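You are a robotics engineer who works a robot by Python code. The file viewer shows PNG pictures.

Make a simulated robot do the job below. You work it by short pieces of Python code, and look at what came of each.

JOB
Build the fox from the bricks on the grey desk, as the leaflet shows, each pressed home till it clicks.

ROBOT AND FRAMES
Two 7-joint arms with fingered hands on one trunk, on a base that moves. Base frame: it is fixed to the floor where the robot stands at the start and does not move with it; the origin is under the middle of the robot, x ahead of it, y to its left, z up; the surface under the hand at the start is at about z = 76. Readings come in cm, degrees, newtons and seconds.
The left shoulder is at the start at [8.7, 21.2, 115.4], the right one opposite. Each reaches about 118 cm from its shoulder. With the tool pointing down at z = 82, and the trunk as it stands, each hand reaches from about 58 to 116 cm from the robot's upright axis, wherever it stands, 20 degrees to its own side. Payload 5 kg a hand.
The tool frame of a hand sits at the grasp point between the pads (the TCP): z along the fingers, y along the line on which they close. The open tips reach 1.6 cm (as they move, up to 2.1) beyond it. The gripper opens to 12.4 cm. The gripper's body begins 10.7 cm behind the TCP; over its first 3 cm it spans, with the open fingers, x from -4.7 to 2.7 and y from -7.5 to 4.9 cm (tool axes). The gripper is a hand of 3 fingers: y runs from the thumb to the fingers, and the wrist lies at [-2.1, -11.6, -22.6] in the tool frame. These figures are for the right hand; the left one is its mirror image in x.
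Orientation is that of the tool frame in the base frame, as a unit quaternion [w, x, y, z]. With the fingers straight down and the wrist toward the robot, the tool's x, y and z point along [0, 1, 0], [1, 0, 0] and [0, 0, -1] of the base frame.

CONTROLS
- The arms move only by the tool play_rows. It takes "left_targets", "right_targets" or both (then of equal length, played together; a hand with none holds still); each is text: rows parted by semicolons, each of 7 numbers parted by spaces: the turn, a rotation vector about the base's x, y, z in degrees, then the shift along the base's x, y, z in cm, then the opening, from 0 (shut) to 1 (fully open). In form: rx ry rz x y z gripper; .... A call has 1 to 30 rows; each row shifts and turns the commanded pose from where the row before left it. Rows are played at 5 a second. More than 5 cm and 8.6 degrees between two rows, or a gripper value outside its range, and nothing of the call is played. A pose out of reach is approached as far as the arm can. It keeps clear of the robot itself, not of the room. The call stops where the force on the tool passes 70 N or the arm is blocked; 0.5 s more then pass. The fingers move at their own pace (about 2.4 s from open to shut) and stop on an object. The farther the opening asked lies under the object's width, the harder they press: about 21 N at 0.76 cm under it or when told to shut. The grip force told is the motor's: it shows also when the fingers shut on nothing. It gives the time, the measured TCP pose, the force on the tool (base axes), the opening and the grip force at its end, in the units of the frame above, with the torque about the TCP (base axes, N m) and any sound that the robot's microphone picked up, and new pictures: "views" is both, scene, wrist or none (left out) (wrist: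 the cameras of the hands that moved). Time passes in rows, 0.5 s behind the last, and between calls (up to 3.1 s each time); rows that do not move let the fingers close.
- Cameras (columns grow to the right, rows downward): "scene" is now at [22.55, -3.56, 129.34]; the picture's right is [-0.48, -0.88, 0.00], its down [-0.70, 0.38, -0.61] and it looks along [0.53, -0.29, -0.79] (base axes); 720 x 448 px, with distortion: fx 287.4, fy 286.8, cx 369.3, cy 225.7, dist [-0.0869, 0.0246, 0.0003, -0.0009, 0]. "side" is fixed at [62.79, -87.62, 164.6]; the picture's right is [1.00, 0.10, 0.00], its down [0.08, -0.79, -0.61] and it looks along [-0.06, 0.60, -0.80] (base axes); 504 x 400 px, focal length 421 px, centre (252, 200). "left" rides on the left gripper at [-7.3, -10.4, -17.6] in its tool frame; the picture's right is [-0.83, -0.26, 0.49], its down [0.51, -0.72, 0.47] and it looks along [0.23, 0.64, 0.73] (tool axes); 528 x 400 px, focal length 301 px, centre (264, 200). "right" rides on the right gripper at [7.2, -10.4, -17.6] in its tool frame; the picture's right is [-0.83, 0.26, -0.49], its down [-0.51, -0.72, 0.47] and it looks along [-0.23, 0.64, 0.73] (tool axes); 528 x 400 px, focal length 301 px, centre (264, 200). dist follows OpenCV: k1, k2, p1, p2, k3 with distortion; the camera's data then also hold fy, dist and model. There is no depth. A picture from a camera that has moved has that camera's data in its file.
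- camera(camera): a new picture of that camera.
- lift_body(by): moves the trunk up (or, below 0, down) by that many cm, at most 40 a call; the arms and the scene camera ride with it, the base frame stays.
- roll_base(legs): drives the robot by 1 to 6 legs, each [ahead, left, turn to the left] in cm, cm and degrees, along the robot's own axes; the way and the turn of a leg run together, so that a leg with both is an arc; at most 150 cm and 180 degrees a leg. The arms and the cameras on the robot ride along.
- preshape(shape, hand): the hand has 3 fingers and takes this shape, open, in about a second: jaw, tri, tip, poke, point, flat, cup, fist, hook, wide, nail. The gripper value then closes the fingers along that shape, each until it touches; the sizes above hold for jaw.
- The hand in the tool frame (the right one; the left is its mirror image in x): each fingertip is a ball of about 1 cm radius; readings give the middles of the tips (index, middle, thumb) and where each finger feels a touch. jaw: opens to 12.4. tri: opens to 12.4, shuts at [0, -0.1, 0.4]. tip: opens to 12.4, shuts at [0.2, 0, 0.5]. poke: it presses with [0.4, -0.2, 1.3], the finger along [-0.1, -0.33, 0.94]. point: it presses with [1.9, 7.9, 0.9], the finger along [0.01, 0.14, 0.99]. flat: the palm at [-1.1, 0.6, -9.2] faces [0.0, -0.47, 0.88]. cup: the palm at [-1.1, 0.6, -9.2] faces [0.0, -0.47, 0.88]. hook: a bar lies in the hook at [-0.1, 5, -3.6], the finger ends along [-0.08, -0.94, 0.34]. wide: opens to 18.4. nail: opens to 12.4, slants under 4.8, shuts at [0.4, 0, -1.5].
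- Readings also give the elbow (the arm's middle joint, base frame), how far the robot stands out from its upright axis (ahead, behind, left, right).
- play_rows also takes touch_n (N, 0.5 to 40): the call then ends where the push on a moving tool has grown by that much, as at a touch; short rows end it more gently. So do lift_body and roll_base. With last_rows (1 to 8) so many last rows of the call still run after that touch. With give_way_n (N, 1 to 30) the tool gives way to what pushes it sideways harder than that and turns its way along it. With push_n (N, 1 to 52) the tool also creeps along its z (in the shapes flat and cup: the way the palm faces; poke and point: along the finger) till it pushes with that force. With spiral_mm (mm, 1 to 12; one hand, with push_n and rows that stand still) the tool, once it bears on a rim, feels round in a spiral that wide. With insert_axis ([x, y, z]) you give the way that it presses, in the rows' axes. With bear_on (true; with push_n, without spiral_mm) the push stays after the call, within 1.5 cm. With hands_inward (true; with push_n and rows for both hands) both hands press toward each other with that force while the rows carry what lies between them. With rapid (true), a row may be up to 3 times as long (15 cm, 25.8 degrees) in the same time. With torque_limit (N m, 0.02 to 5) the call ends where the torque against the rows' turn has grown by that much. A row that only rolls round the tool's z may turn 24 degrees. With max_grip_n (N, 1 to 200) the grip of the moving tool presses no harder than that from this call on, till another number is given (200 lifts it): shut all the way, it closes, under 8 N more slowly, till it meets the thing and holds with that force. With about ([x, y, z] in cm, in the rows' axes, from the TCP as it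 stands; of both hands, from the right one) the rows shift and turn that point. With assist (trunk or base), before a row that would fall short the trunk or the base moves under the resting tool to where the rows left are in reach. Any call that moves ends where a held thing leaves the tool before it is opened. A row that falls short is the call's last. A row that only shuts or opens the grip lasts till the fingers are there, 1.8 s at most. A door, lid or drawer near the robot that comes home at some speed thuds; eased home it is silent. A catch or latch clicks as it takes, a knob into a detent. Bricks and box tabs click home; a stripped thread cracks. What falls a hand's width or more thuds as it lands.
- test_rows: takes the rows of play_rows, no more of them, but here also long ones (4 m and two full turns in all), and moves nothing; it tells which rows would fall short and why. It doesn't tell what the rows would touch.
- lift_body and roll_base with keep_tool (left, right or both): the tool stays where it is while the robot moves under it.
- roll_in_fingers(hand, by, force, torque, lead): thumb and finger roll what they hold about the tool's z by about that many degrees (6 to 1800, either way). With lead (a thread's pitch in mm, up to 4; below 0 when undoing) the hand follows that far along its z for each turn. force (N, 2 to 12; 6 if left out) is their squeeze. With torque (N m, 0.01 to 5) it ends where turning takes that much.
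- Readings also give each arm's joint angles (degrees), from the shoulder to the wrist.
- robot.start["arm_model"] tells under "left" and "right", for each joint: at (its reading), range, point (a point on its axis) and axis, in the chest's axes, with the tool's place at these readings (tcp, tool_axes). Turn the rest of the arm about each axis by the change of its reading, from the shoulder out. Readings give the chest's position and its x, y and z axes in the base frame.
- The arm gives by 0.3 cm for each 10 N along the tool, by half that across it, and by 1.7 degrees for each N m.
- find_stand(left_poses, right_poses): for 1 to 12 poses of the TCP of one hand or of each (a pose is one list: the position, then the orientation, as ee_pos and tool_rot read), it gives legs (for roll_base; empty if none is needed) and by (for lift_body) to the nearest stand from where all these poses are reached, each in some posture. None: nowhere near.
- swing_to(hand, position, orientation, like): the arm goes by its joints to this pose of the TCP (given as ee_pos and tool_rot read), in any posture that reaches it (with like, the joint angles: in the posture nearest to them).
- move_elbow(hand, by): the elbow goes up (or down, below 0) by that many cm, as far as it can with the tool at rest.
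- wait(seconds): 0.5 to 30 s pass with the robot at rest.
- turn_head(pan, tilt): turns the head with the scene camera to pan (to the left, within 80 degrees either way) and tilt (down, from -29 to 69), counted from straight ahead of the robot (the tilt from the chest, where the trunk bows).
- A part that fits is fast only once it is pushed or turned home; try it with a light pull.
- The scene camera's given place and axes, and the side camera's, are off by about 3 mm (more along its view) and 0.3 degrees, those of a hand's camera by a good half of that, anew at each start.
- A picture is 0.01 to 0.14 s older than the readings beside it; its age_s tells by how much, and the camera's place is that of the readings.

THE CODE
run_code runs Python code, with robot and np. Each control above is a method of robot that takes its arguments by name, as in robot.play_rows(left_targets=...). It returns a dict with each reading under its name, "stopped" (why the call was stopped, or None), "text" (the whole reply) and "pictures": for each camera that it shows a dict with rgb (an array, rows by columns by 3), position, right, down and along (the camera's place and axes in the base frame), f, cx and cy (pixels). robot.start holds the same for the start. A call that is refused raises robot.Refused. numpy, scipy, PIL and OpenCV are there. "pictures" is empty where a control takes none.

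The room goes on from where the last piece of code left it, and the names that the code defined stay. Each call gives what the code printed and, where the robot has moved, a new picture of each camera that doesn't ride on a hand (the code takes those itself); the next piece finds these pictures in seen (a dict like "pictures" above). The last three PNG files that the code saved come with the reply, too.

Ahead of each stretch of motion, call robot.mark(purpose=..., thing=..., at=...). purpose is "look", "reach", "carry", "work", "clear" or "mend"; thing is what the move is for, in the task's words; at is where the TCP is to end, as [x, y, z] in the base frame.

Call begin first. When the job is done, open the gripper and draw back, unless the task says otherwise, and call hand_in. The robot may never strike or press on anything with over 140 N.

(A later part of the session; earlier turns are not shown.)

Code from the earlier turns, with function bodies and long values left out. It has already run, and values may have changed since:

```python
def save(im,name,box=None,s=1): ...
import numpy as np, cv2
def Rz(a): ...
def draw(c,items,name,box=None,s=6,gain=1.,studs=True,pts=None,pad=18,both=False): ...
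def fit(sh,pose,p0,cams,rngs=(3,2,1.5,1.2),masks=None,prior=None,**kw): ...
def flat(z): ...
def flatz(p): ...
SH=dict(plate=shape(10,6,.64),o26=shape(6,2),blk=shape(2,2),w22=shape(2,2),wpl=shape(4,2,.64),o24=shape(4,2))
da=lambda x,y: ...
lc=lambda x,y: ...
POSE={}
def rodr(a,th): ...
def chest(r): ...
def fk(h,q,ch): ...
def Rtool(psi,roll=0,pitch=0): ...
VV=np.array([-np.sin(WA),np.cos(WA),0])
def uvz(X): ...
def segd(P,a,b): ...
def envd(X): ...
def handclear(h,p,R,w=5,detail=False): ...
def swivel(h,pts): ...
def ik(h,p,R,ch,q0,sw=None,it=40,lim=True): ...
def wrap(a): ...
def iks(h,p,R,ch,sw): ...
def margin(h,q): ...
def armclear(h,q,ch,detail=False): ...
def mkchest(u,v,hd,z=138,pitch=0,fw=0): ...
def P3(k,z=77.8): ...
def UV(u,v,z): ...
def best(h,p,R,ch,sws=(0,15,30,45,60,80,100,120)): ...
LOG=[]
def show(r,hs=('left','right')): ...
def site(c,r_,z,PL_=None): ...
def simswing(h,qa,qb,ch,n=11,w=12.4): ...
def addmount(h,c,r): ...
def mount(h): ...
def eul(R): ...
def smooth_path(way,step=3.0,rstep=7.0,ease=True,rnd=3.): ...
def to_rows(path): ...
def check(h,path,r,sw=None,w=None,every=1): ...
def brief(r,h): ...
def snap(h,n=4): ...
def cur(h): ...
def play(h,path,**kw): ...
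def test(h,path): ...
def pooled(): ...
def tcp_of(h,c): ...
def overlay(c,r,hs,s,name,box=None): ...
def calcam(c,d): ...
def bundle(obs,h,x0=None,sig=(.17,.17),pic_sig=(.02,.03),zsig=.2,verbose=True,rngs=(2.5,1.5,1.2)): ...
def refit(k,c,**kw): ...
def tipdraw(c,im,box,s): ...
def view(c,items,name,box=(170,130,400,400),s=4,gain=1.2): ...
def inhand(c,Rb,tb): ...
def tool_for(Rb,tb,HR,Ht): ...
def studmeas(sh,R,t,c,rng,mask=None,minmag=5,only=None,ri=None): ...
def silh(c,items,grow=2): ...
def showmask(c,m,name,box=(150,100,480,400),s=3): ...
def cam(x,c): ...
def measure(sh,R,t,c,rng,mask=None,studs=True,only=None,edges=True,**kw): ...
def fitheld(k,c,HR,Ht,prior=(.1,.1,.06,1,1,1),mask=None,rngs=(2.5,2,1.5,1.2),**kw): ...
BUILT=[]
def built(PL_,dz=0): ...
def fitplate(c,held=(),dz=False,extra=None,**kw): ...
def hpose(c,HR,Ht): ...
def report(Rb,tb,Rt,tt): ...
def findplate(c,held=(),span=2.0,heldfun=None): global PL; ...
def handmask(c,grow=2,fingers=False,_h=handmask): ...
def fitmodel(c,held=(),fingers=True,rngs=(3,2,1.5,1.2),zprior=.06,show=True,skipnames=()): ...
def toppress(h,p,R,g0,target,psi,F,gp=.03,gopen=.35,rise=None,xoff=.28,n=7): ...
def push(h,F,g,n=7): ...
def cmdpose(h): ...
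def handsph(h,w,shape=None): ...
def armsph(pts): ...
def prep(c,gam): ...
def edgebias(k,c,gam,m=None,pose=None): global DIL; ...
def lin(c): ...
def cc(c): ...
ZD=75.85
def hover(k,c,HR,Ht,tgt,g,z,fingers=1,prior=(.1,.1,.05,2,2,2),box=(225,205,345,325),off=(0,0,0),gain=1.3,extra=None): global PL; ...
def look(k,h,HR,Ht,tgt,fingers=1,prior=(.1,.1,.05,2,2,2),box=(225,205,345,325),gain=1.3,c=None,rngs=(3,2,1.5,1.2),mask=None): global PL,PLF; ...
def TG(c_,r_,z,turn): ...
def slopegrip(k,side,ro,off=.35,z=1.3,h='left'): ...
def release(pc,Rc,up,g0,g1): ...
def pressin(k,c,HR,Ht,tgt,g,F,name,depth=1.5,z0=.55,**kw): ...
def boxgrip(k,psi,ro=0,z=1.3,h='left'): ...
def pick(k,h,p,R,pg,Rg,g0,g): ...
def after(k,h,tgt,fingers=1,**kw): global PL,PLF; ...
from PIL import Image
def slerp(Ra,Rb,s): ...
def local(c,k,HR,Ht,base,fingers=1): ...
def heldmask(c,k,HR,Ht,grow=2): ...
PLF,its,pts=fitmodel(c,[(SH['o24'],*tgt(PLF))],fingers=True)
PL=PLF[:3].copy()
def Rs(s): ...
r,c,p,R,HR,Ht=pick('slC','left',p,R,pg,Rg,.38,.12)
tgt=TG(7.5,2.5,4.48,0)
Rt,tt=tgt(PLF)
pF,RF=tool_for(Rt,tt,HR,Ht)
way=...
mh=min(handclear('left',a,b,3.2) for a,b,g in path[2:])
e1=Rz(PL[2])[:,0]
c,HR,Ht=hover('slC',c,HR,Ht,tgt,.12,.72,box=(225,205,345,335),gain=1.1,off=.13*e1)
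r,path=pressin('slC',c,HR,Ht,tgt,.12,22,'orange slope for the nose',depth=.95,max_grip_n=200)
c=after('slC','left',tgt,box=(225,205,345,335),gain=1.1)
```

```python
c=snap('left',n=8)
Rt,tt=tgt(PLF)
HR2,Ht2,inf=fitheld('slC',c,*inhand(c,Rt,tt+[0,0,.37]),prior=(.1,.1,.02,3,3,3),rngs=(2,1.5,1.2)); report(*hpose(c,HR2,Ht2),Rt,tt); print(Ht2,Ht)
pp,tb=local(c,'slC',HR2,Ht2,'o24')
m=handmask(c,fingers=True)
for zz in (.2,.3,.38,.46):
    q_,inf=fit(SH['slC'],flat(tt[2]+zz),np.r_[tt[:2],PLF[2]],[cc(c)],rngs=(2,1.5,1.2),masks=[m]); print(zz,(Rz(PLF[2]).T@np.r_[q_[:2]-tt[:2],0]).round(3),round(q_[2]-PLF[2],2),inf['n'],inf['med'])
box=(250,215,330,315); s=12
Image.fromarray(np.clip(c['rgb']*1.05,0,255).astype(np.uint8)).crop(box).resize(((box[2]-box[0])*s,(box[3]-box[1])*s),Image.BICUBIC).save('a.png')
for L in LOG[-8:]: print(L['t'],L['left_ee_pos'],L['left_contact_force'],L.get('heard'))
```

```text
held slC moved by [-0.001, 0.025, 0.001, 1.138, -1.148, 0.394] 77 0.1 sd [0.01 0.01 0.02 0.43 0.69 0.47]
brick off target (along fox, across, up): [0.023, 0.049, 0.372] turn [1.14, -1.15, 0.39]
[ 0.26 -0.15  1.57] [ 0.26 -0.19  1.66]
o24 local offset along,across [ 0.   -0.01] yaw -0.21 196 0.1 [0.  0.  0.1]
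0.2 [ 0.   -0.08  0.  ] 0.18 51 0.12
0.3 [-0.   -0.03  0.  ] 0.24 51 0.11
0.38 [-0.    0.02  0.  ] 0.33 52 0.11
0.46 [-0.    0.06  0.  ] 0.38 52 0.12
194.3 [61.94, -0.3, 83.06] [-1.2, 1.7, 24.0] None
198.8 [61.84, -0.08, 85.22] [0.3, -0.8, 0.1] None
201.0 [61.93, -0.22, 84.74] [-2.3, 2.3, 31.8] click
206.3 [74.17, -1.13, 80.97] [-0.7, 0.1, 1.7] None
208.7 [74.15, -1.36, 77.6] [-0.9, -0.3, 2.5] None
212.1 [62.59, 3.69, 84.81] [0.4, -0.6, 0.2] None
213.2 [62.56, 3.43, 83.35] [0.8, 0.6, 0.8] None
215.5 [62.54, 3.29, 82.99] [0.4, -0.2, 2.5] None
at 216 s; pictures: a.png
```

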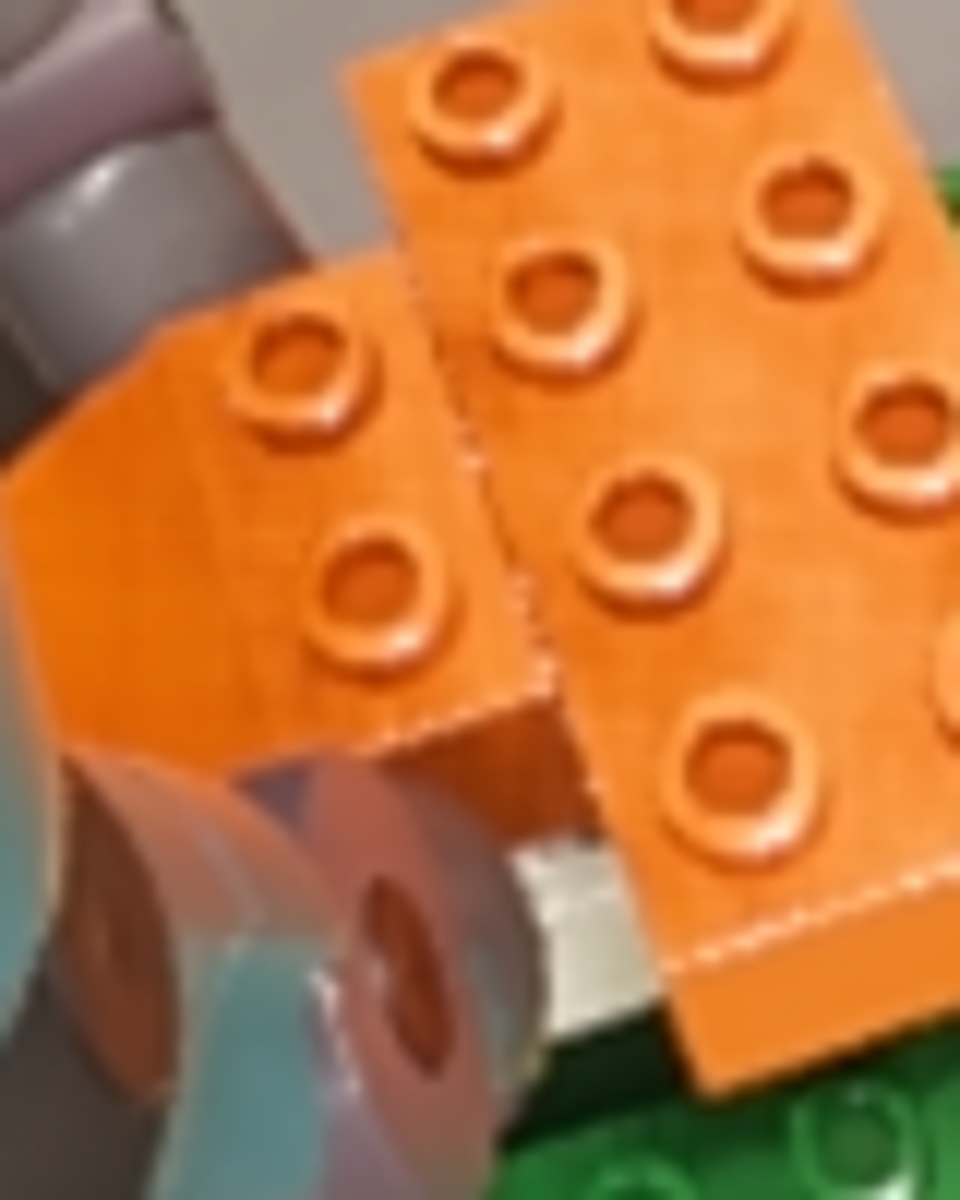

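```python
def totop(h,c,top,psi,thing,g0=.12,gopen=.34,unload=0.):
    p,R=tcp_of(h,c); Rp=Rtool(psi,0); sx=1 if h=='left' else -1
    pt=top+[0,0,1.55]+.15*sx*Rp[:,0]
    robot.mark(purpose='work',thing=thing,at=(pt-[0,0,.36]).round(1).tolist())
    p1=p+[0,0,.06]; path=[(p-[0,0,unload],R,g0)]
    if unload>.25: path+=[(p-[0,0,unload*.45],R,g0),(p1,R,g0)]
    path+=[(p1,R,gopen)]+smooth_path([(p1,R,gopen),(np.r_[p1[:2]*.7+pt[:2]*.3,pt[2]+.45],slerp(R,Rp,.8),gopen+.01),(pt+[0,0,.6],Rp,.25)],step=1.1,rstep=4,rnd=.6)[1:]+[(pt+[0,0,.6],Rp,.02),(pt+[0,0,.3],Rp,.02)]
    return play(h,path)
def tipsover(k,h,tgt,up,box=(225,195,355,345)):
    global PLF,PL
    c=snap(h); p,R=tcp_of(h,c); Rt,tt=tgt(PLF)
    PLF,its,pts=fitmodel(c,[(SH[k],Rt,tt+[0,0,up])],fingers=True); PL=PLF[:3].copy(); Rt,tt=tgt(PLF)
    tips=np.array(c['read'][h+'_fingertips'])@R.T+p; tb=(tips-tt-[0,0,up])@Rt; print('tips in brick frame',tb[[0,2]])
    q_,inf=fit(SH[k],flat(tt[2]+up),np.r_[tt[:2],np.degrees(np.arctan2(Rt[1,0],Rt[0,0]))],[cc(c)],rngs=(2,1.5,1.2),masks=[handmask(c,fingers=True)])
    print('brick offset (own axes)',(Rt.T@np.r_[q_[:2]-tt[:2],0]).round(3),round(q_[2]-np.degrees(np.arctan2(Rt[1,0],Rt[0,0])),2),inf['n'],inf['med'])
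    if h=='right': box=(528-box[2],box[1],528-box[0],box[3])
    view(c,[(SH[k],Rt,tt+[0,0,up])],'a.png',box=box,s=6,gain=1.); return c,tb,Rt
Rt,tt=tgt(PLF); top=tt+Rt@[-.5,0,.37+2.28]
r=totop('left',c,top,PL[2]-90,'orange slope for the nose')
c,tb,Rt=tipsover('slC','left',tgt,.37)
```

```text
t 220.2 stopped None | p [62.33  2.78 85.4 ] eul [-7.87  0.    0.  ] F [0.6, -0.6, 0.3] T [0.07, -0.03, 0.01] w 0.23 gf 0.0
   q [ 55.3  85.1 -87.6 131.   12.4 -50.5  86.3] sw 69 tips [[-0.19, 1.04, 0.65], [1.29, -0.44, -5.72], [-0.04, -1.2, 0.36]] hand 11.7 11 desk arm 27.4 0 leaflet
   >> left joints allow a turn about the tool's z of: [30.0, -100.0]
model [61.58 -1.6  82.47 75.91] [(0, 535), (1, 80), (2, 3), (3, 99), (4, 36), (5, 3), (7, 145)] med 0.11 sd [0.   0.   0.02 0.01]
tips in brick frame [[-0.49 -1.02  3.39]
 [-0.33  1.22  3.67]]
brick offset (own axes) [-0.16  0.12  0.  ] -0.05 57 0.14
at 220 s; pictures: scene, side, a.png
```

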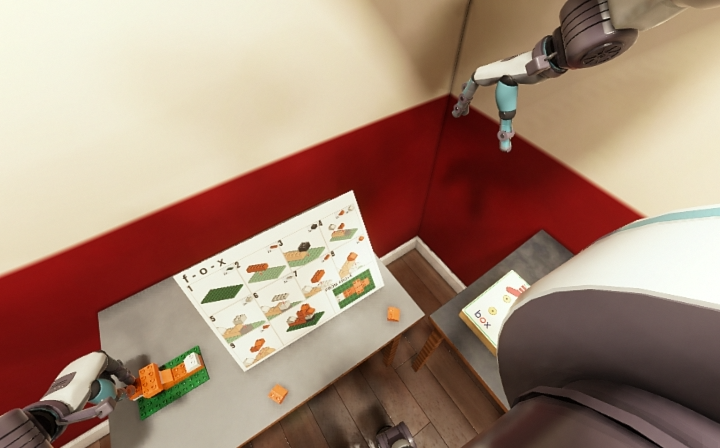

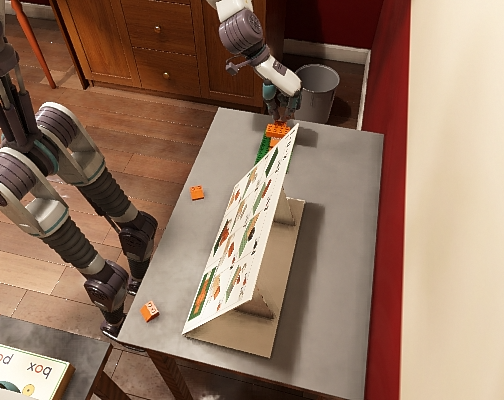

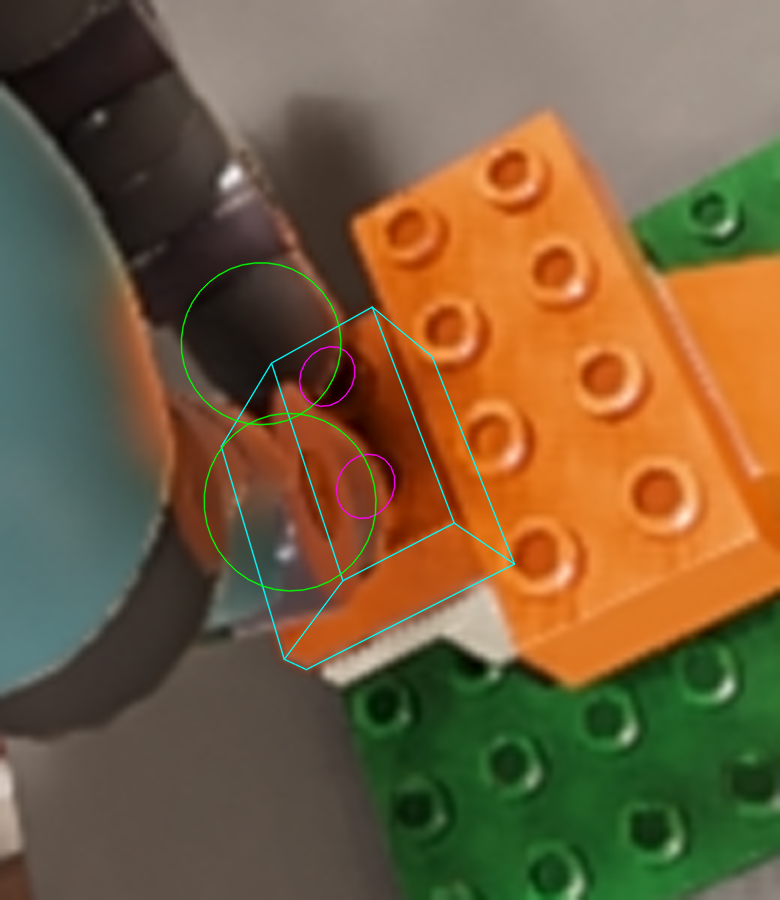

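```python
box=(260,240,325,315); s=14
i0=np.array(Image.fromarray(np.clip(c['rgb']*1.15,0,255).astype(np.uint8)).crop(box).resize(((box[2]-box[0])*s,(box[3]-box[1])*s),Image.BICUBIC))
Rt,tt=tgt(PLF)
i1=draw(cc(c),[(SH['slC'],Rt,tt+[0,0,.37]),(SH['wpl'],*TG(6.5,2.5,3.84,0)(PLF))],None,box,s,1.15,studs=False)
save(np.hstack([i0,i1]),'a.png')
```

```text
at 220 s; pictures: a.png
```

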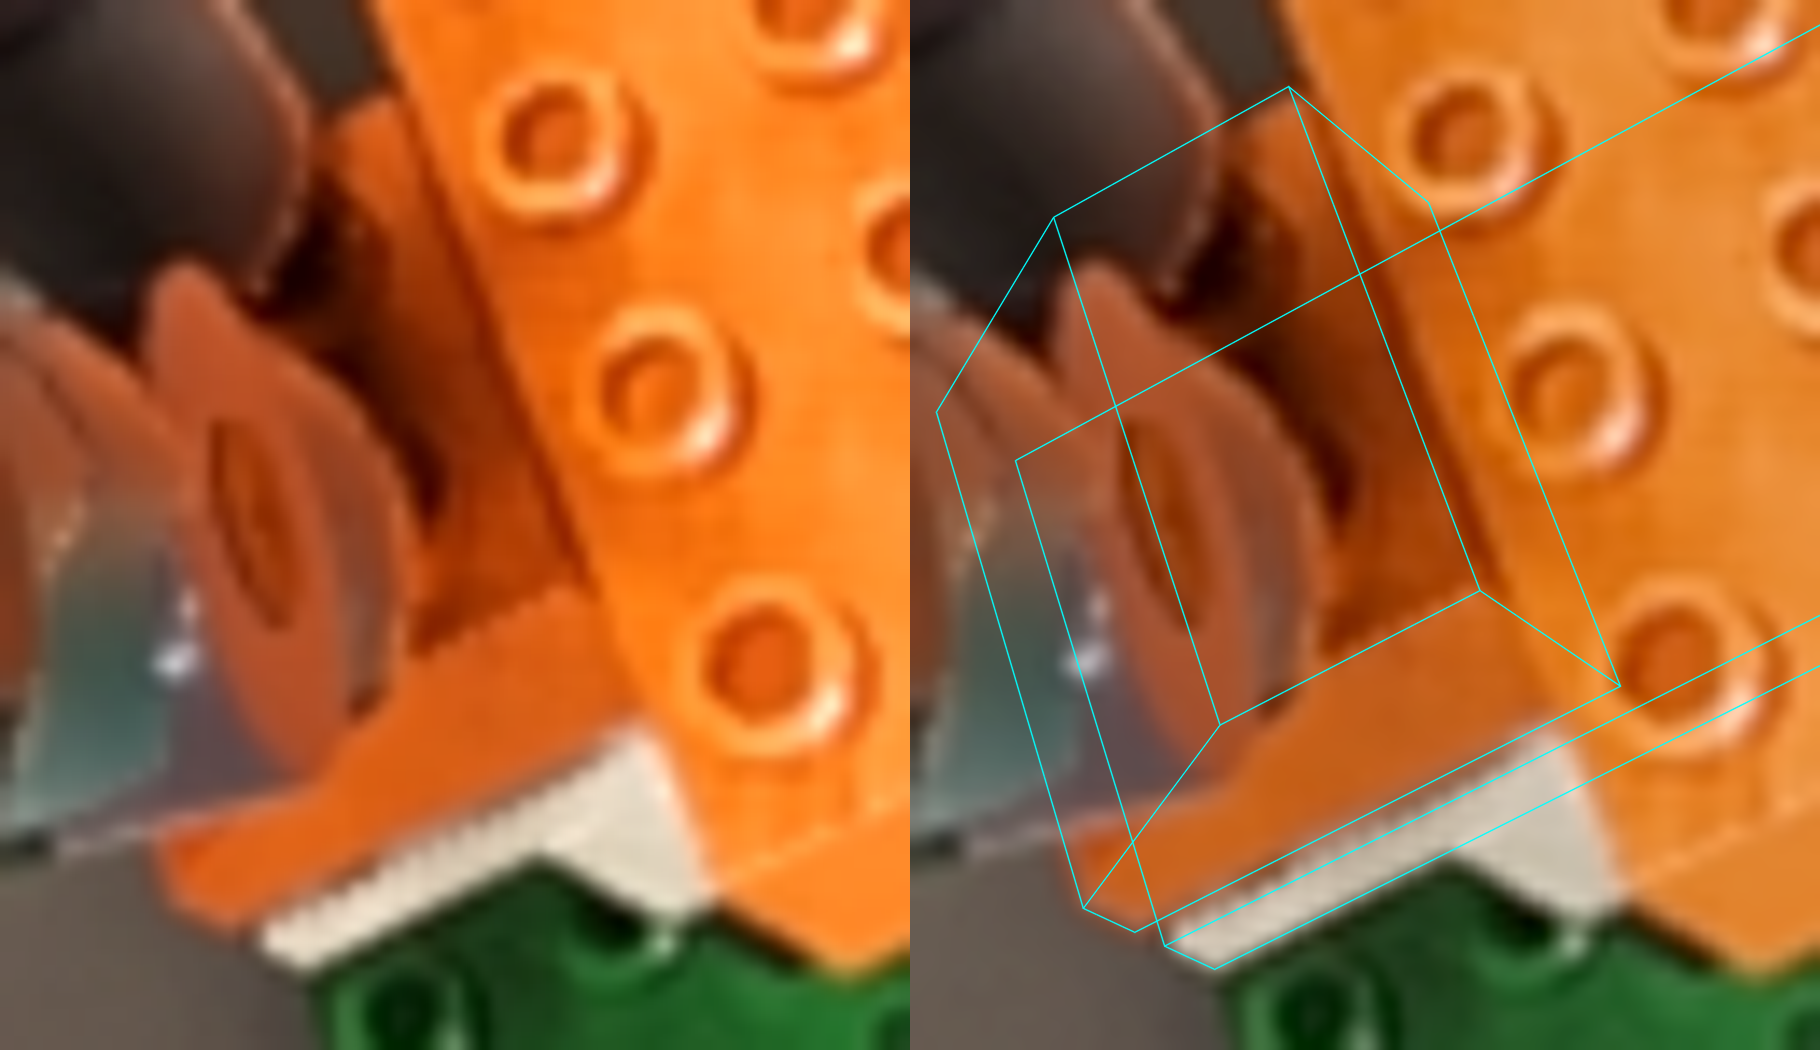

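```python
def pressdown(h,d,F,n=7):
    rows=['0 0 0 %.3f %.3f %.3f 0.02'%tuple(d)]+['0 0 0 0 0 0 0.02']*n
    r=robot.play_rows(**{h+'_targets':'; '.join(rows)},push_n=F); brief(r,h); return r
r=pressdown('left',Rt@np.array([0,-.08,-.08]),32)
c,tb,Rt=tipsover('slC','left',tgt,0.)
```

```text
t 222.3 stopped None | p [62.53  2.88 84.66] eul [-7.7   0.13 -0.72] F [0.8, 4.9, 27.1] T [-0.05, -0.03, 0.05] w 0.57 gf 6.3
   q [ 54.4  84.2 -87.6 130.   10.7 -50.5  87.3] sw 69 tips [[-0.41, 0.78, 0.35], [1.29, -0.44, -6.4], [0.09, -1.09, 0.32]] hand 10.9 11 desk arm 27.0 0 leaflet
   >> left_mean force: [0.1, 3.98, 26.0]
   >> left_touch: [[-0.43, 0.8, 1.22], -, [-0.18, -1.18, 1.36]]
   >> right_mean force: [-0.01, -0.05, 0.11]
   >> left joints allow a turn about the tool's z of: [30.0, -110.0]
   >> heard: click
model [61.62 -1.64 82.48 75.93] [(0, 541), (1, 82), (2, 3), (3, 105), (4, 36), (5, 4), (7, 152)] med 0.12 sd [0.   0.   0.02 0.01]
tips in brick frame [[-0.68 -1.04  3.32]
 [-0.17  0.83  3.33]]
brick offset (own axes) [-0.06 -0.04  0.  ] -0.25 71 0.19
at 222 s; pictures: scene, side, a.png
```

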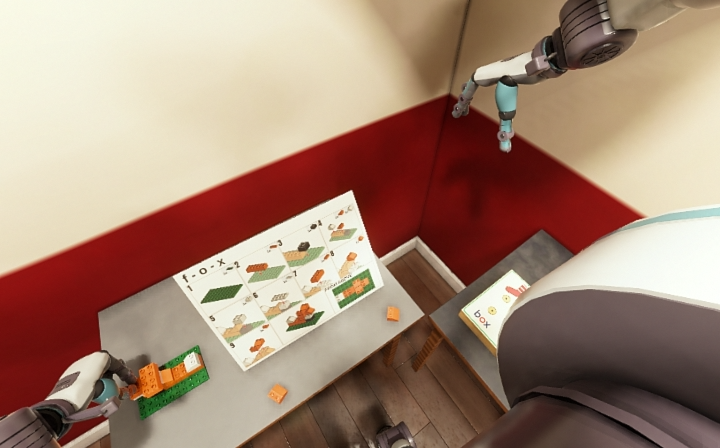

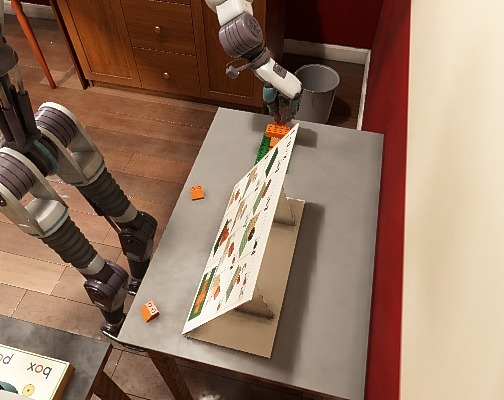

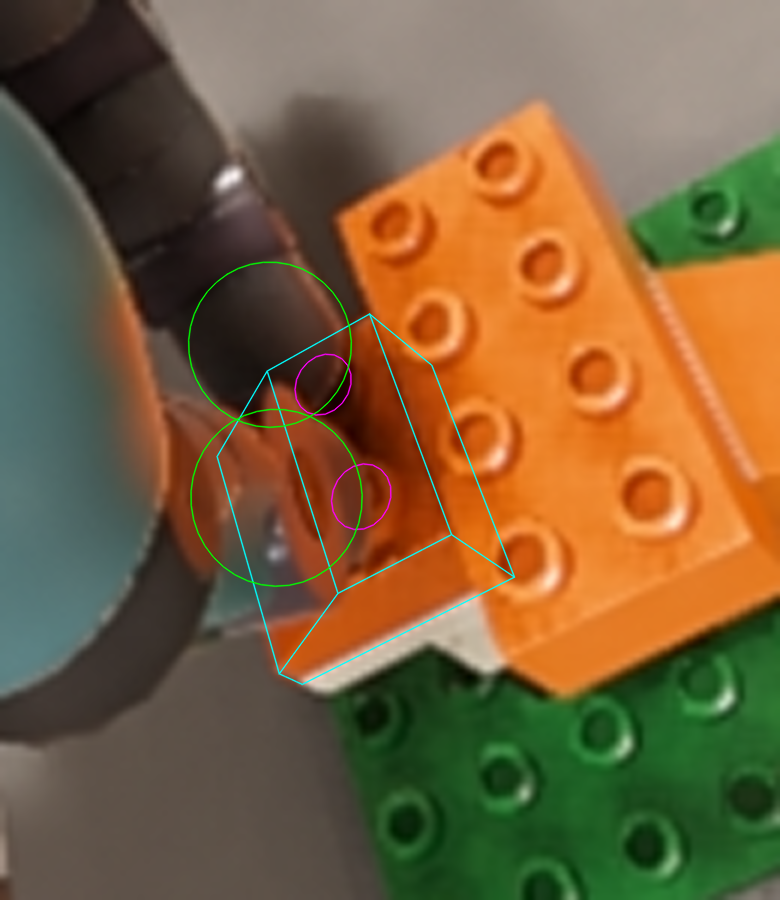

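```python
BUILT.append(('slC',7.5,2.5,4.48,0))
ch=chest(LOG[-1])
def opts(h,p,R,sws=(-20,10,30,50,70,90,110)):
    print('  hand',handclear(h,p,R,4.7,True))
    for sw in sws:
        o=[q for q in iks(h,p,R,ch,sw)]
        if o: print('   ',sw,[(np.round(q).astype(int).tolist(), armclear(h,q,ch,True)) for q in o])
for h,k,side in (('left','slA',1),('left','slA',-1),('left','slB',1),('right','slB',1),('right','slA',1)):
    pg_,Rg_=slopegrip(k,side,0,h=h); print(h,k,side,uvz(pg_),eul(Rg_)); opts(h,pg_,Rg_)
pn=site(5.5,3.5,ZD+.64+6.4+1.8,PL)
print('right near',uvz(pn)); opts('right',pn,Rtool(PL[2],0))
print(LOG[-1]['right_joint angles'], swivel('right',fk('right',np.array(LOG[-1]['right_joint angles']),ch)[2]))
```

```text
left slA 1 [ 43.91 -13.65  77.57] [20.55  0.    0.  ]
  hand (np.float64(3.8), 11, 'desk')
    50 [([95, 2, -156, 135, 37, -91, -169], (np.float64(13.1), 7, 'leaflet'))]
    70 [([87, 17, -146, 135, 29, -101, 174], (np.float64(12.4), 8, 'leaflet')), ([87, 17, -146, 135, -151, 101, -6], (np.float64(12.4), 8, 'leaflet'))]
    90 [([74, 31, -131, 135, 18, -109, 156], (np.float64(15.0), 6, 'leaflet')), ([74, 31, -131, 135, -162, 109, -24], (np.float64(15.0), 6, 'leaflet'))]
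    110 [([55, 40, -111, 135, 4, -113, 136], (np.float64(18.1), 5, 'leaflet'))]
left slA -1 [ 44.02 -14.05  77.57] [-159.45    0.      0.  ]
  hand (np.float64(3.8), 11, 'desk')
    50 [([102, 32, -146, 120, 115, -27, -93], (np.float64(5.5), 0, 'leaflet')), ([102, 32, -146, 120, -65, 27, 87], (np.float64(5.5), 0, 'leaflet'))]
    70 [([87, 44, -126, 120, 99, -44, -85], (np.float64(5.6), 0, 'leaflet')), ([87, 44, -126, 120, -81, 45, 95], (np.float64(5.6), 0, 'leaflet'))]
    90 [([64, 50, -98, 120, 89, -62, -83], (np.float64(5.8), 0, 'leaflet')), ([64, 50, -98, 120, -91, 62, 97], (np.float64(5.8), 0, 'leaflet'))]
    110 [([39, 48, -68, 120, 80, -80, -85], (np.float64(6.0), 0, 'leaflet')), ([39, 48, -68, 120, -100, 80, 95], (np.float64(6.0), 0, 'leaflet'))]
left slB 1 [ 44.69 -47.53  77.57] [-49.62   0.     0.  ]
  hand (np.float64(3.8), 11, 'desk')
    30 [([112, -32, -152, 116, 21, -57, 154], (np.float64(18.5), 4, 'leaflet'))]
    50 [([102, -18, -144, 116, 21, -63, 136], (np.float64(14.8), 6, 'leaflet')), ([102, -18, -144, 116, -159, 63, -44], (np.float64(14.8), 6, 'leaflet'))]
    70 [([91, -5, -135, 116, 18, -69, 118], (np.float64(11.5), 7, 'leaflet')), ([91, -5, -135, 116, -162, 69, -62], (np.float64(11.5), 7, 'leaflet'))]
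    90 [([79, 5, -123, 116, 14, -74, 100], (np.float64(6.6), 9, 'leaflet'))]
    110 [([64, 12, -109, 116, 9, -78, 82], (np.float64(6.5), 9, 'leaflet'))]
right slB 1 [ 44.42 -47.83  77.57] [-49.62   0.     0.  ]
  hand (np.float64(3.8), 11, 'desk')
    50 [([94, 33, -153, 135, 18, -91, 166], (np.float64(18.7), 5, 'leaflet'))]
    70 [([80, 47, -136, 135, 11, -96, 148], (np.float64(21.1), 4, 'leaflet'))]
    90 [([56, 57, -107, 135, 2, -98, 129], (np.float64(20.8), 0, 'desk'))]
    110 [([23, 56, -70, 135, -7, -97, 110], (np.float64(20.3), 4, 'desk'))]
right slA 1 [ 44.1  -14.    77.57] [20.55  0.    0.  ]
  hand (np.float64(3.4), 13, 'leaflet')
    30 [([107, -26, -158, 127, 12, -69, 159], (np.float64(17.8), 6, 'leaflet'))]
    50 [([100, -11, -151, 127, 10, -73, 140], (np.float64(15.1), 6, 'leaflet'))]
    70 [([90, 4, -141, 127, 8, -76, 121], (np.float64(12.8), 9, 'leaflet'))]
    90 [([77, 16, -129, 127, 5, -78, 102], (np.float64(11.3), 9, 'leaflet'))]
    110 [([62, 25, -113, 127, 1, -79, 83], (np.float64(14.6), 9, 'leaflet'))]
right near [59.63  8.59 84.69]
  hand (np.float64(4.1), 0, 'leaflet')
    30 [([116, -24, -146, 92, 101, 7, 12], (np.float64(5.7), 0, 'leaflet')), ([116, -24, -146, 92, -79, -7, -168], (np.float64(5.7), 0, 'leaflet'))]
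    50 [([107, -14, -134, 92, 79, -8, 20], (np.float64(5.0), 0, 'leaflet')), ([107, -14, -134, 92, -101, 8, -160], (np.float64(5.0), 0, 'leaflet'))]
    70 [([96, -5, -122, 92, 77, -22, 8], (np.float64(4.4), 0, 'leaflet')), ([96, -5, -122, 92, -103, 22, -172], (np.float64(4.4), 0, 'leaflet'))]
    90 [([83, 0, -108, 92, 71, -37, 0], (np.float64(3.0), 4, 'leaflet')), ([83, 0, -108, 92, -109, 37, -180], (np.float64(3.0), 4, 'leaflet'))]
    110 [([70, 3, -93, 92, 64, -50, -8], (np.float64(1.7), 4, 'leaflet')), ([70, 3, -93, 92, -116, 50, 172], (np.float64(1.7), 4, 'leaflet'))]
[7.6, 143.7, -33.0, 128.6, 59.6, -1.6, 72.9] 27.66723910388621
at 222 s; pictures: none, as the robot has not moved
```

```python
pc,Rc=cmdpose('left'); p,R=cur('left')
pg,Rg=slopegrip('slB',1,0,off=.15,z=1.35); print(pg,uvz(pg),eul(Rg))
way=[(p+[0,0,.3],Rc,.02),(p+[-1,0,2.6],Rs2(.0) if 0 else slerp(Rc,Rg,.05),.05),(UV(46,-2,87),slerp(Rc,Rg,.55),.2),(UV(44,-25,85.5),slerp(Rc,Rg,.9),.38),(pg+[0,0,5.5]+4*np.r_[VV[:2],0],Rg,.38),(pg+[0,0,3.4],Rg,.38)]
path=[(pc,Rc,.02),(pc*.4+p*.6,Rc,.02)]+smooth_path(way,step=3.8,rstep=7,rnd=6)
print(len(path)); check('left',path,LOG[-1],every=2); test('left',path)
```

```text
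[ 37.44 -53.45  77.62] [ 44.55 -47.68  77.62] [-49.62   0.     0.  ]
27
0 [61.5 11.5 83.6] [-8.  0. -1.] g0.02 True [ 49  83 -83 129   9 -50  88] sw69 hand 9.9 11 desk arm 26.7 0 leaflet
2 [61.5 11.5 85. ] [-8.  0. -1.] g0.02 True [ 54  85 -87 131  11 -51  87] sw69 hand 11.3 11 desk arm 27.2 0 leaflet
4 [60.7 11.1 85.6] [-9.  0. -1.] g0.03 True [ 53  85 -86 132  11 -50  86] sw69 hand 11.9 11 desk arm 27.6 0 leaflet
6 [58.2  9.  86.4] [-13.   0.  -1.] g0.07 True [ 46  86 -81 135   9 -51  85] sw69 hand 12.6 11 desk arm 28.2 0 leaflet
8 [53.8  5.2 87. ] [-19.   0.  -1.] g0.12 True [ 39  86 -77 141   5 -52  82] sw69 hand 11.1 10 leaflet arm 29.3 0 leaflet
10 [49.3 -0.4 87. ] [-27.   0.  -0.] g0.18 False [ 46  81 -88 144   0 -56  80] sw71 hand 7.7 10 leaflet arm 29.0 0 leaflet
12 [46.3 -6.9 86.7] [-33.   0.  -0.] g0.24 False [ 45  73 -90 144  -2 -63  75] sw80 hand 7.4 11 leaflet arm 26.6 0 leaflet
14 [ 44.9 -14.2  86.2] [-39.   0.  -0.] g0.30 False [ 46  62 -91 144  -1 -71  71] sw96 hand 8.3 11 leaflet arm 24.5 0 leaflet
16 [ 44.5 -21.6  85.6] [-43.   0.  -0.] g0.34 True [  93   32 -141  144    0  -77  110] sw69 hand 8.4 11 leaflet arm 17.6 5 leaflet
18 [ 44.3 -29.1  84.9] [-46.   0.  -0.] g0.37 True [  95   18 -139  139    7  -77  116] sw69 hand 8.3 11 leaflet arm 14.3 6 leaflet
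20 [ 44.3 -36.7  83.9] [-48.   0.  -0.] g0.38 True [  96    7 -136  132   14  -75  118] sw69 hand 7.7 11 leaflet arm 13.8 6 leaflet
22 [ 44.5 -42.8  82.5] [-49.   0.  -0.] g0.38 True [  96    0 -134  125   18  -73  118] sw69 hand 7.0 11 leaflet arm 13.5 6 leaflet
24 [ 44.5 -46.5  81.6] [-50.   0.  -0.] g0.38 True [  95   -4 -133  121   21  -71  118] sw69 hand 6.5 11 leaflet arm 13.3 6 leaflet
26 [ 44.6 -47.7  81. ] [-50.   0.   0.] g0.38 True [  95   -5 -133  119   21  -70  118] sw69 hand 6.2 11 leaflet arm 13.2 6 leaflet
left hand would fall short: row 10, 11, 12, 13, 14 (row 10: joint 4 at its end (1 is at the shoulder); short by 2.5 cm and 2.0 degrees; another posture of the arm reaches the last pose; with assist the robot looks for a place from which the rows are in reach)
left fingertips at the last pose, as now bent (base frame): [[37.6, -54.3, 80.5], [38.1, -52.3, 87.3], [36.7, -52.6, 80.6]]
at 222 s; pictures: scene, side
```

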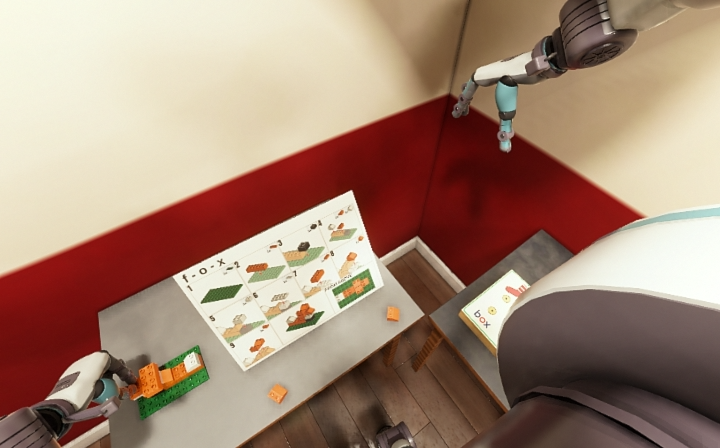

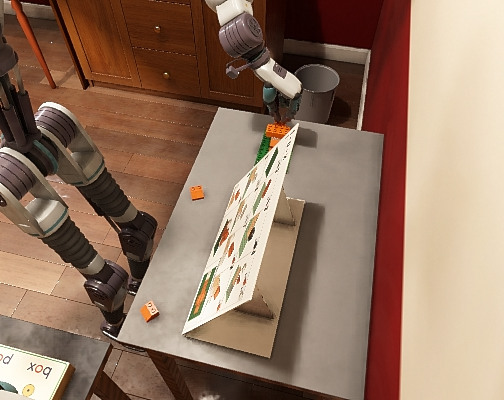

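```python
way=[(p+[0,0,.3],Rc,.02),(p+[-.8,0,1.9],Rtool(-12,0),.05),(UV(54,8,85.6),Rtool(-32,0),.14),(UV(47.5,-2,82.8),Rtool(-50,0),.25),(UV(45,-22,82.2),Rtool(-52,0),.38),(pg+[0,0,4.4]+5*np.r_[VV[:2],0],Rg,.38),(pg+[0,0,3.4],Rg,.38)]
path=[(pc,Rc,.02),(pc*.4+p*.6,Rc,.02)]+smooth_path(way,step=3.8,rstep=7,rnd=6)
print(len(path)); check('left',path,LOG[-1],every=2); test('left',path)
```

```text
28
0 [61.5 11.5 83.6] [-8.  0. -1.] g0.02 True [ 49  83 -83 129   9 -50  88] sw69 hand 9.9 11 desk arm 26.7 0 leaflet
2 [61.5 11.5 85. ] [-8.  0. -1.] g0.02 True [ 54  85 -87 131  11 -51  87] sw69 hand 11.3 11 desk arm 27.2 0 leaflet
4 [60.9 11.3 85.4] [-10.   0.  -1.] g0.03 True [ 49  85 -82 131  11 -49  85] sw69 hand 11.7 11 desk arm 27.8 0 leaflet
6 [58.8 10.3 85.6] [-17.   0.  -0.] g0.07 True [ 20  86 -53 133  12 -45  78] sw69 hand 11.9 11 desk arm 28.8 0 desk
8 [55.4  7.6 85.4] [-27.   0.  -0.] g0.12 True [ -5  86 -30 135  12 -40  68] sw69 hand 11.7 11 desk arm 28.6 0 desk
10 [51.3  3.  84.3] [-39.   0.   0.] g0.19 True [ 12  84 -51 138   9 -38  60] sw69 hand 8.1 10 leaflet arm 27.5 0 desk
12 [48.4 -3.2 83.3] [-47.   0.   0.] g0.25 True [  57   79 -101  140    2  -42   64] sw69 hand 5.0 11 leaflet arm 26.4 0 desk
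14 [ 46.5 -10.3  82.6] [-51.   0.   0.] g0.30 True [  79   64 -127  141   -5  -51   77] sw69 hand 5.6 11 leaflet arm 23.5 0 leaflet
16 [ 45.7 -17.7  82.4] [-51.   0.   0.] g0.34 True [  88   46 -138  140   -6  -62   93] sw69 hand 6.1 11 leaflet arm 19.7 4 leaflet
18 [ 45.1 -25.3  82.2] [-51.   0.   0.] g0.37 True [  92   28 -140  138    0  -69  105] sw69 hand 6.5 11 leaflet arm 14.2 6 leaflet
20 [ 44.8 -32.7  82.1] [-51.   0.   0.] g0.38 True [  94   14 -138  133    7  -72  113] sw69 hand 6.6 11 leaflet arm 12.4 6 leaflet
22 [ 44.6 -39.8  81.8] [-50.   0.   0.] g0.38 True [  95    4 -136  127   15  -72  117] sw69 hand 6.5 11 leaflet arm 12.7 6 leaflet
24 [ 44.6 -44.9  81.4] [-50.   0.   0.] g0.38 True [  95   -2 -134  122   19  -71  118] sw69 hand 6.4 11 leaflet arm 13.0 6 leaflet
26 [ 44.6 -47.3  81.1] [-50.   0.   0.] g0.38 True [  95   -5 -133  119   21  -70  118] sw69 hand 6.2 11 leaflet arm 13.2 6 leaflet
27 [ 44.6 -47.7  81. ] [-50.   0.   0.] g0.38 True [  95   -5 -133  119   21  -70  118] sw69 hand 6.2 11 leaflet arm 13.2 6 leaflet
every row is in reach
left fingertips at the last pose, as now bent (base frame): [[37.6, -54.3, 80.5], [38.1, -52.2, 87.4], [36.7, -52.5, 80.7]]
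at 222 s; pictures: scene, side
```

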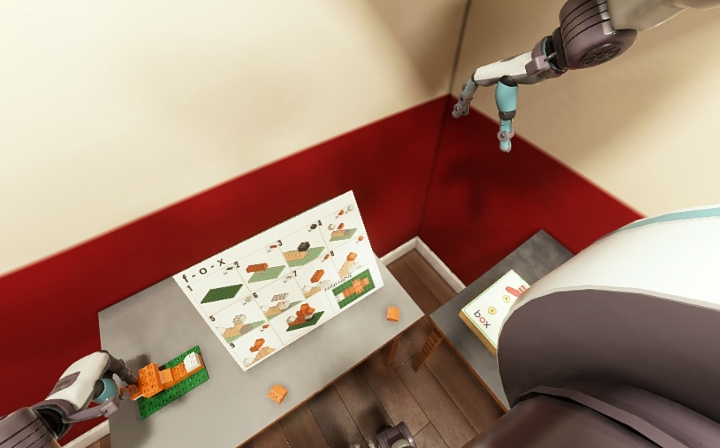

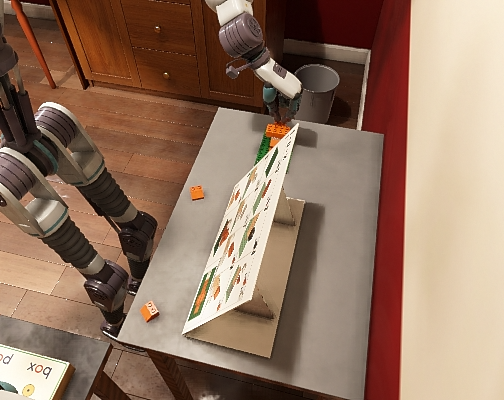

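```python
way=[(p+[0,0,.3],Rc,.02),(p+[-.5,0,2.4],Rtool(-12,0),.05),(UV(54,8,86.2),Rtool(-32,0),.14),(UV(47,-2,83),Rtool(-50,0),.25),(UV(44.5,-22,82.2),Rtool(-52,0),.38),(pg+[0,0,4.4]+5*np.r_[VV[:2],0],Rg,.38),(pg+[0,0,3.4],Rg,.38)]
path=[(pc,Rc,.02),(pc*.4+p*.6,Rc,.02)]+smooth_path(way,step=3.8,rstep=7,rnd=6)
print(len(path))
for i in (12,15,18,21,24,len(path)-1):
    a,b,g=path[i]; out=[]
    for sw in (40,55,70,85,100,115,130):
        o=iks('left',a,b,ch,sw)
        out.append((sw,round(float(armclear('left',o[0],ch)),1)) if o else (sw,None))
    print(i,uvz(a),out)
test('left',path)
```

```text
28
12 [48.06 -3.07 83.54] [(40, 26.3), (55, 26.8), (70, 26.6), (85, 26.1), (100, 25.0), (115, 23.6), (130, 22.4)]
15 [ 45.56 -13.7   82.54] [(40, 19.6), (55, 21.8), (70, 22.7), (85, 23.1), (100, 23.4), (115, 22.0), (130, 21.1)]
18 [ 44.7  -25.09  82.22] [(40, 14.9), (55, 13.9), (70, 14.5), (85, 16.0), (100, 17.6), (115, 19.2), (130, 17.9)]
21 [ 44.53 -36.36  81.96] [(40, 16.9), (55, 14.5), (70, 12.5), (85, 10.7), (100, 11.4), (115, 12.9), (130, 14.9)]
24 [ 44.55 -44.87  81.41] [(40, 18.3), (55, 15.5), (70, 12.9), (85, 9.3), (100, 6.6), (115, 8.5), (130, 11.6)]
27 [ 44.55 -47.68  81.02] [(40, 18.5), (55, 15.7), (70, 13.0), (85, 9.3), (100, 6.2), (115, 7.2), (130, 10.0)]
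every row is in reach
left fingertips at the last pose, as now bent (base frame): [[37.6, -54.3, 80.5], [38.1, -52.3, 87.3], [36.7, -52.5, 80.6]]
at 222 s; pictures: scene, side
```

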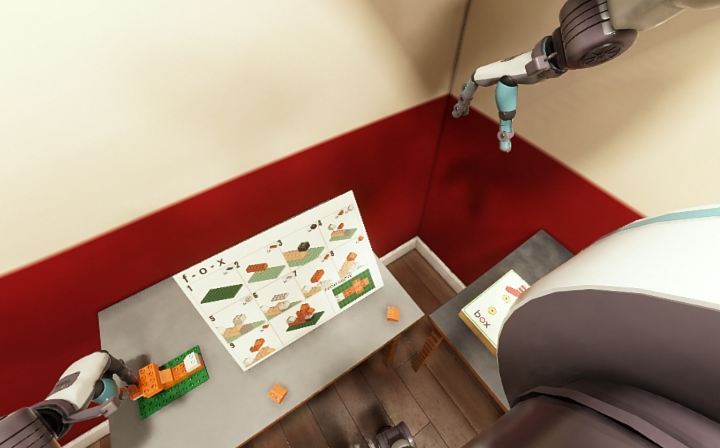

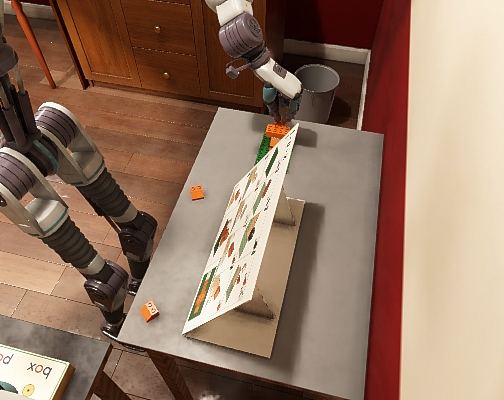

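```python
robot.mark(purpose='reach',thing='orange slope for the far ear',at=pg.round(1).tolist())
r=play('left',path)
c=snap('left'); p,R=tcp_of('left',c)
POSE['slB']=refit('slB',c,masks=[handmask(c,fingers=True)],rngs=(6,4,3,2,1.5,1.2))
view(c,[(SH['slB'],*flat(ZD)(POSE['slB']))],'a.png',box=(200,190,350,340),s=6,gain=1.1)
Image.fromarray(np.clip(c['rgb'],0,255).astype(np.uint8)).resize((1584,1200),Image.LANCZOS).save('b.png')
```

```text
t 228.2 stopped None | p [ 37.35 -53.37  80.96] eul [-49.5    0.32   0.86] F [-0.4, 0.2, 0.3] T [-0.02, 0.0, -0.01] w 4.58 gf 0.1
   q [ 48.5  14.4 -91.7 118.7   5.  -84.3  63.2] sw 131 tips [[0.03, 3.3, 0.47], [1.28, -0.45, -5.7], [-0.03, -3.37, 0.29]] hand 6.2 11 leaflet arm 9.9 9 leaflet
   >> left joints allow a turn about the tool's z of: [260.0, -70.0]
slB [  37.22  -53.71 -138.97] was [  37.14  -53.64 -139.62] 81 0.11 [0.01 0.01 0.33]
at 228 s; pictures: scene, side, a.png, b.png
```

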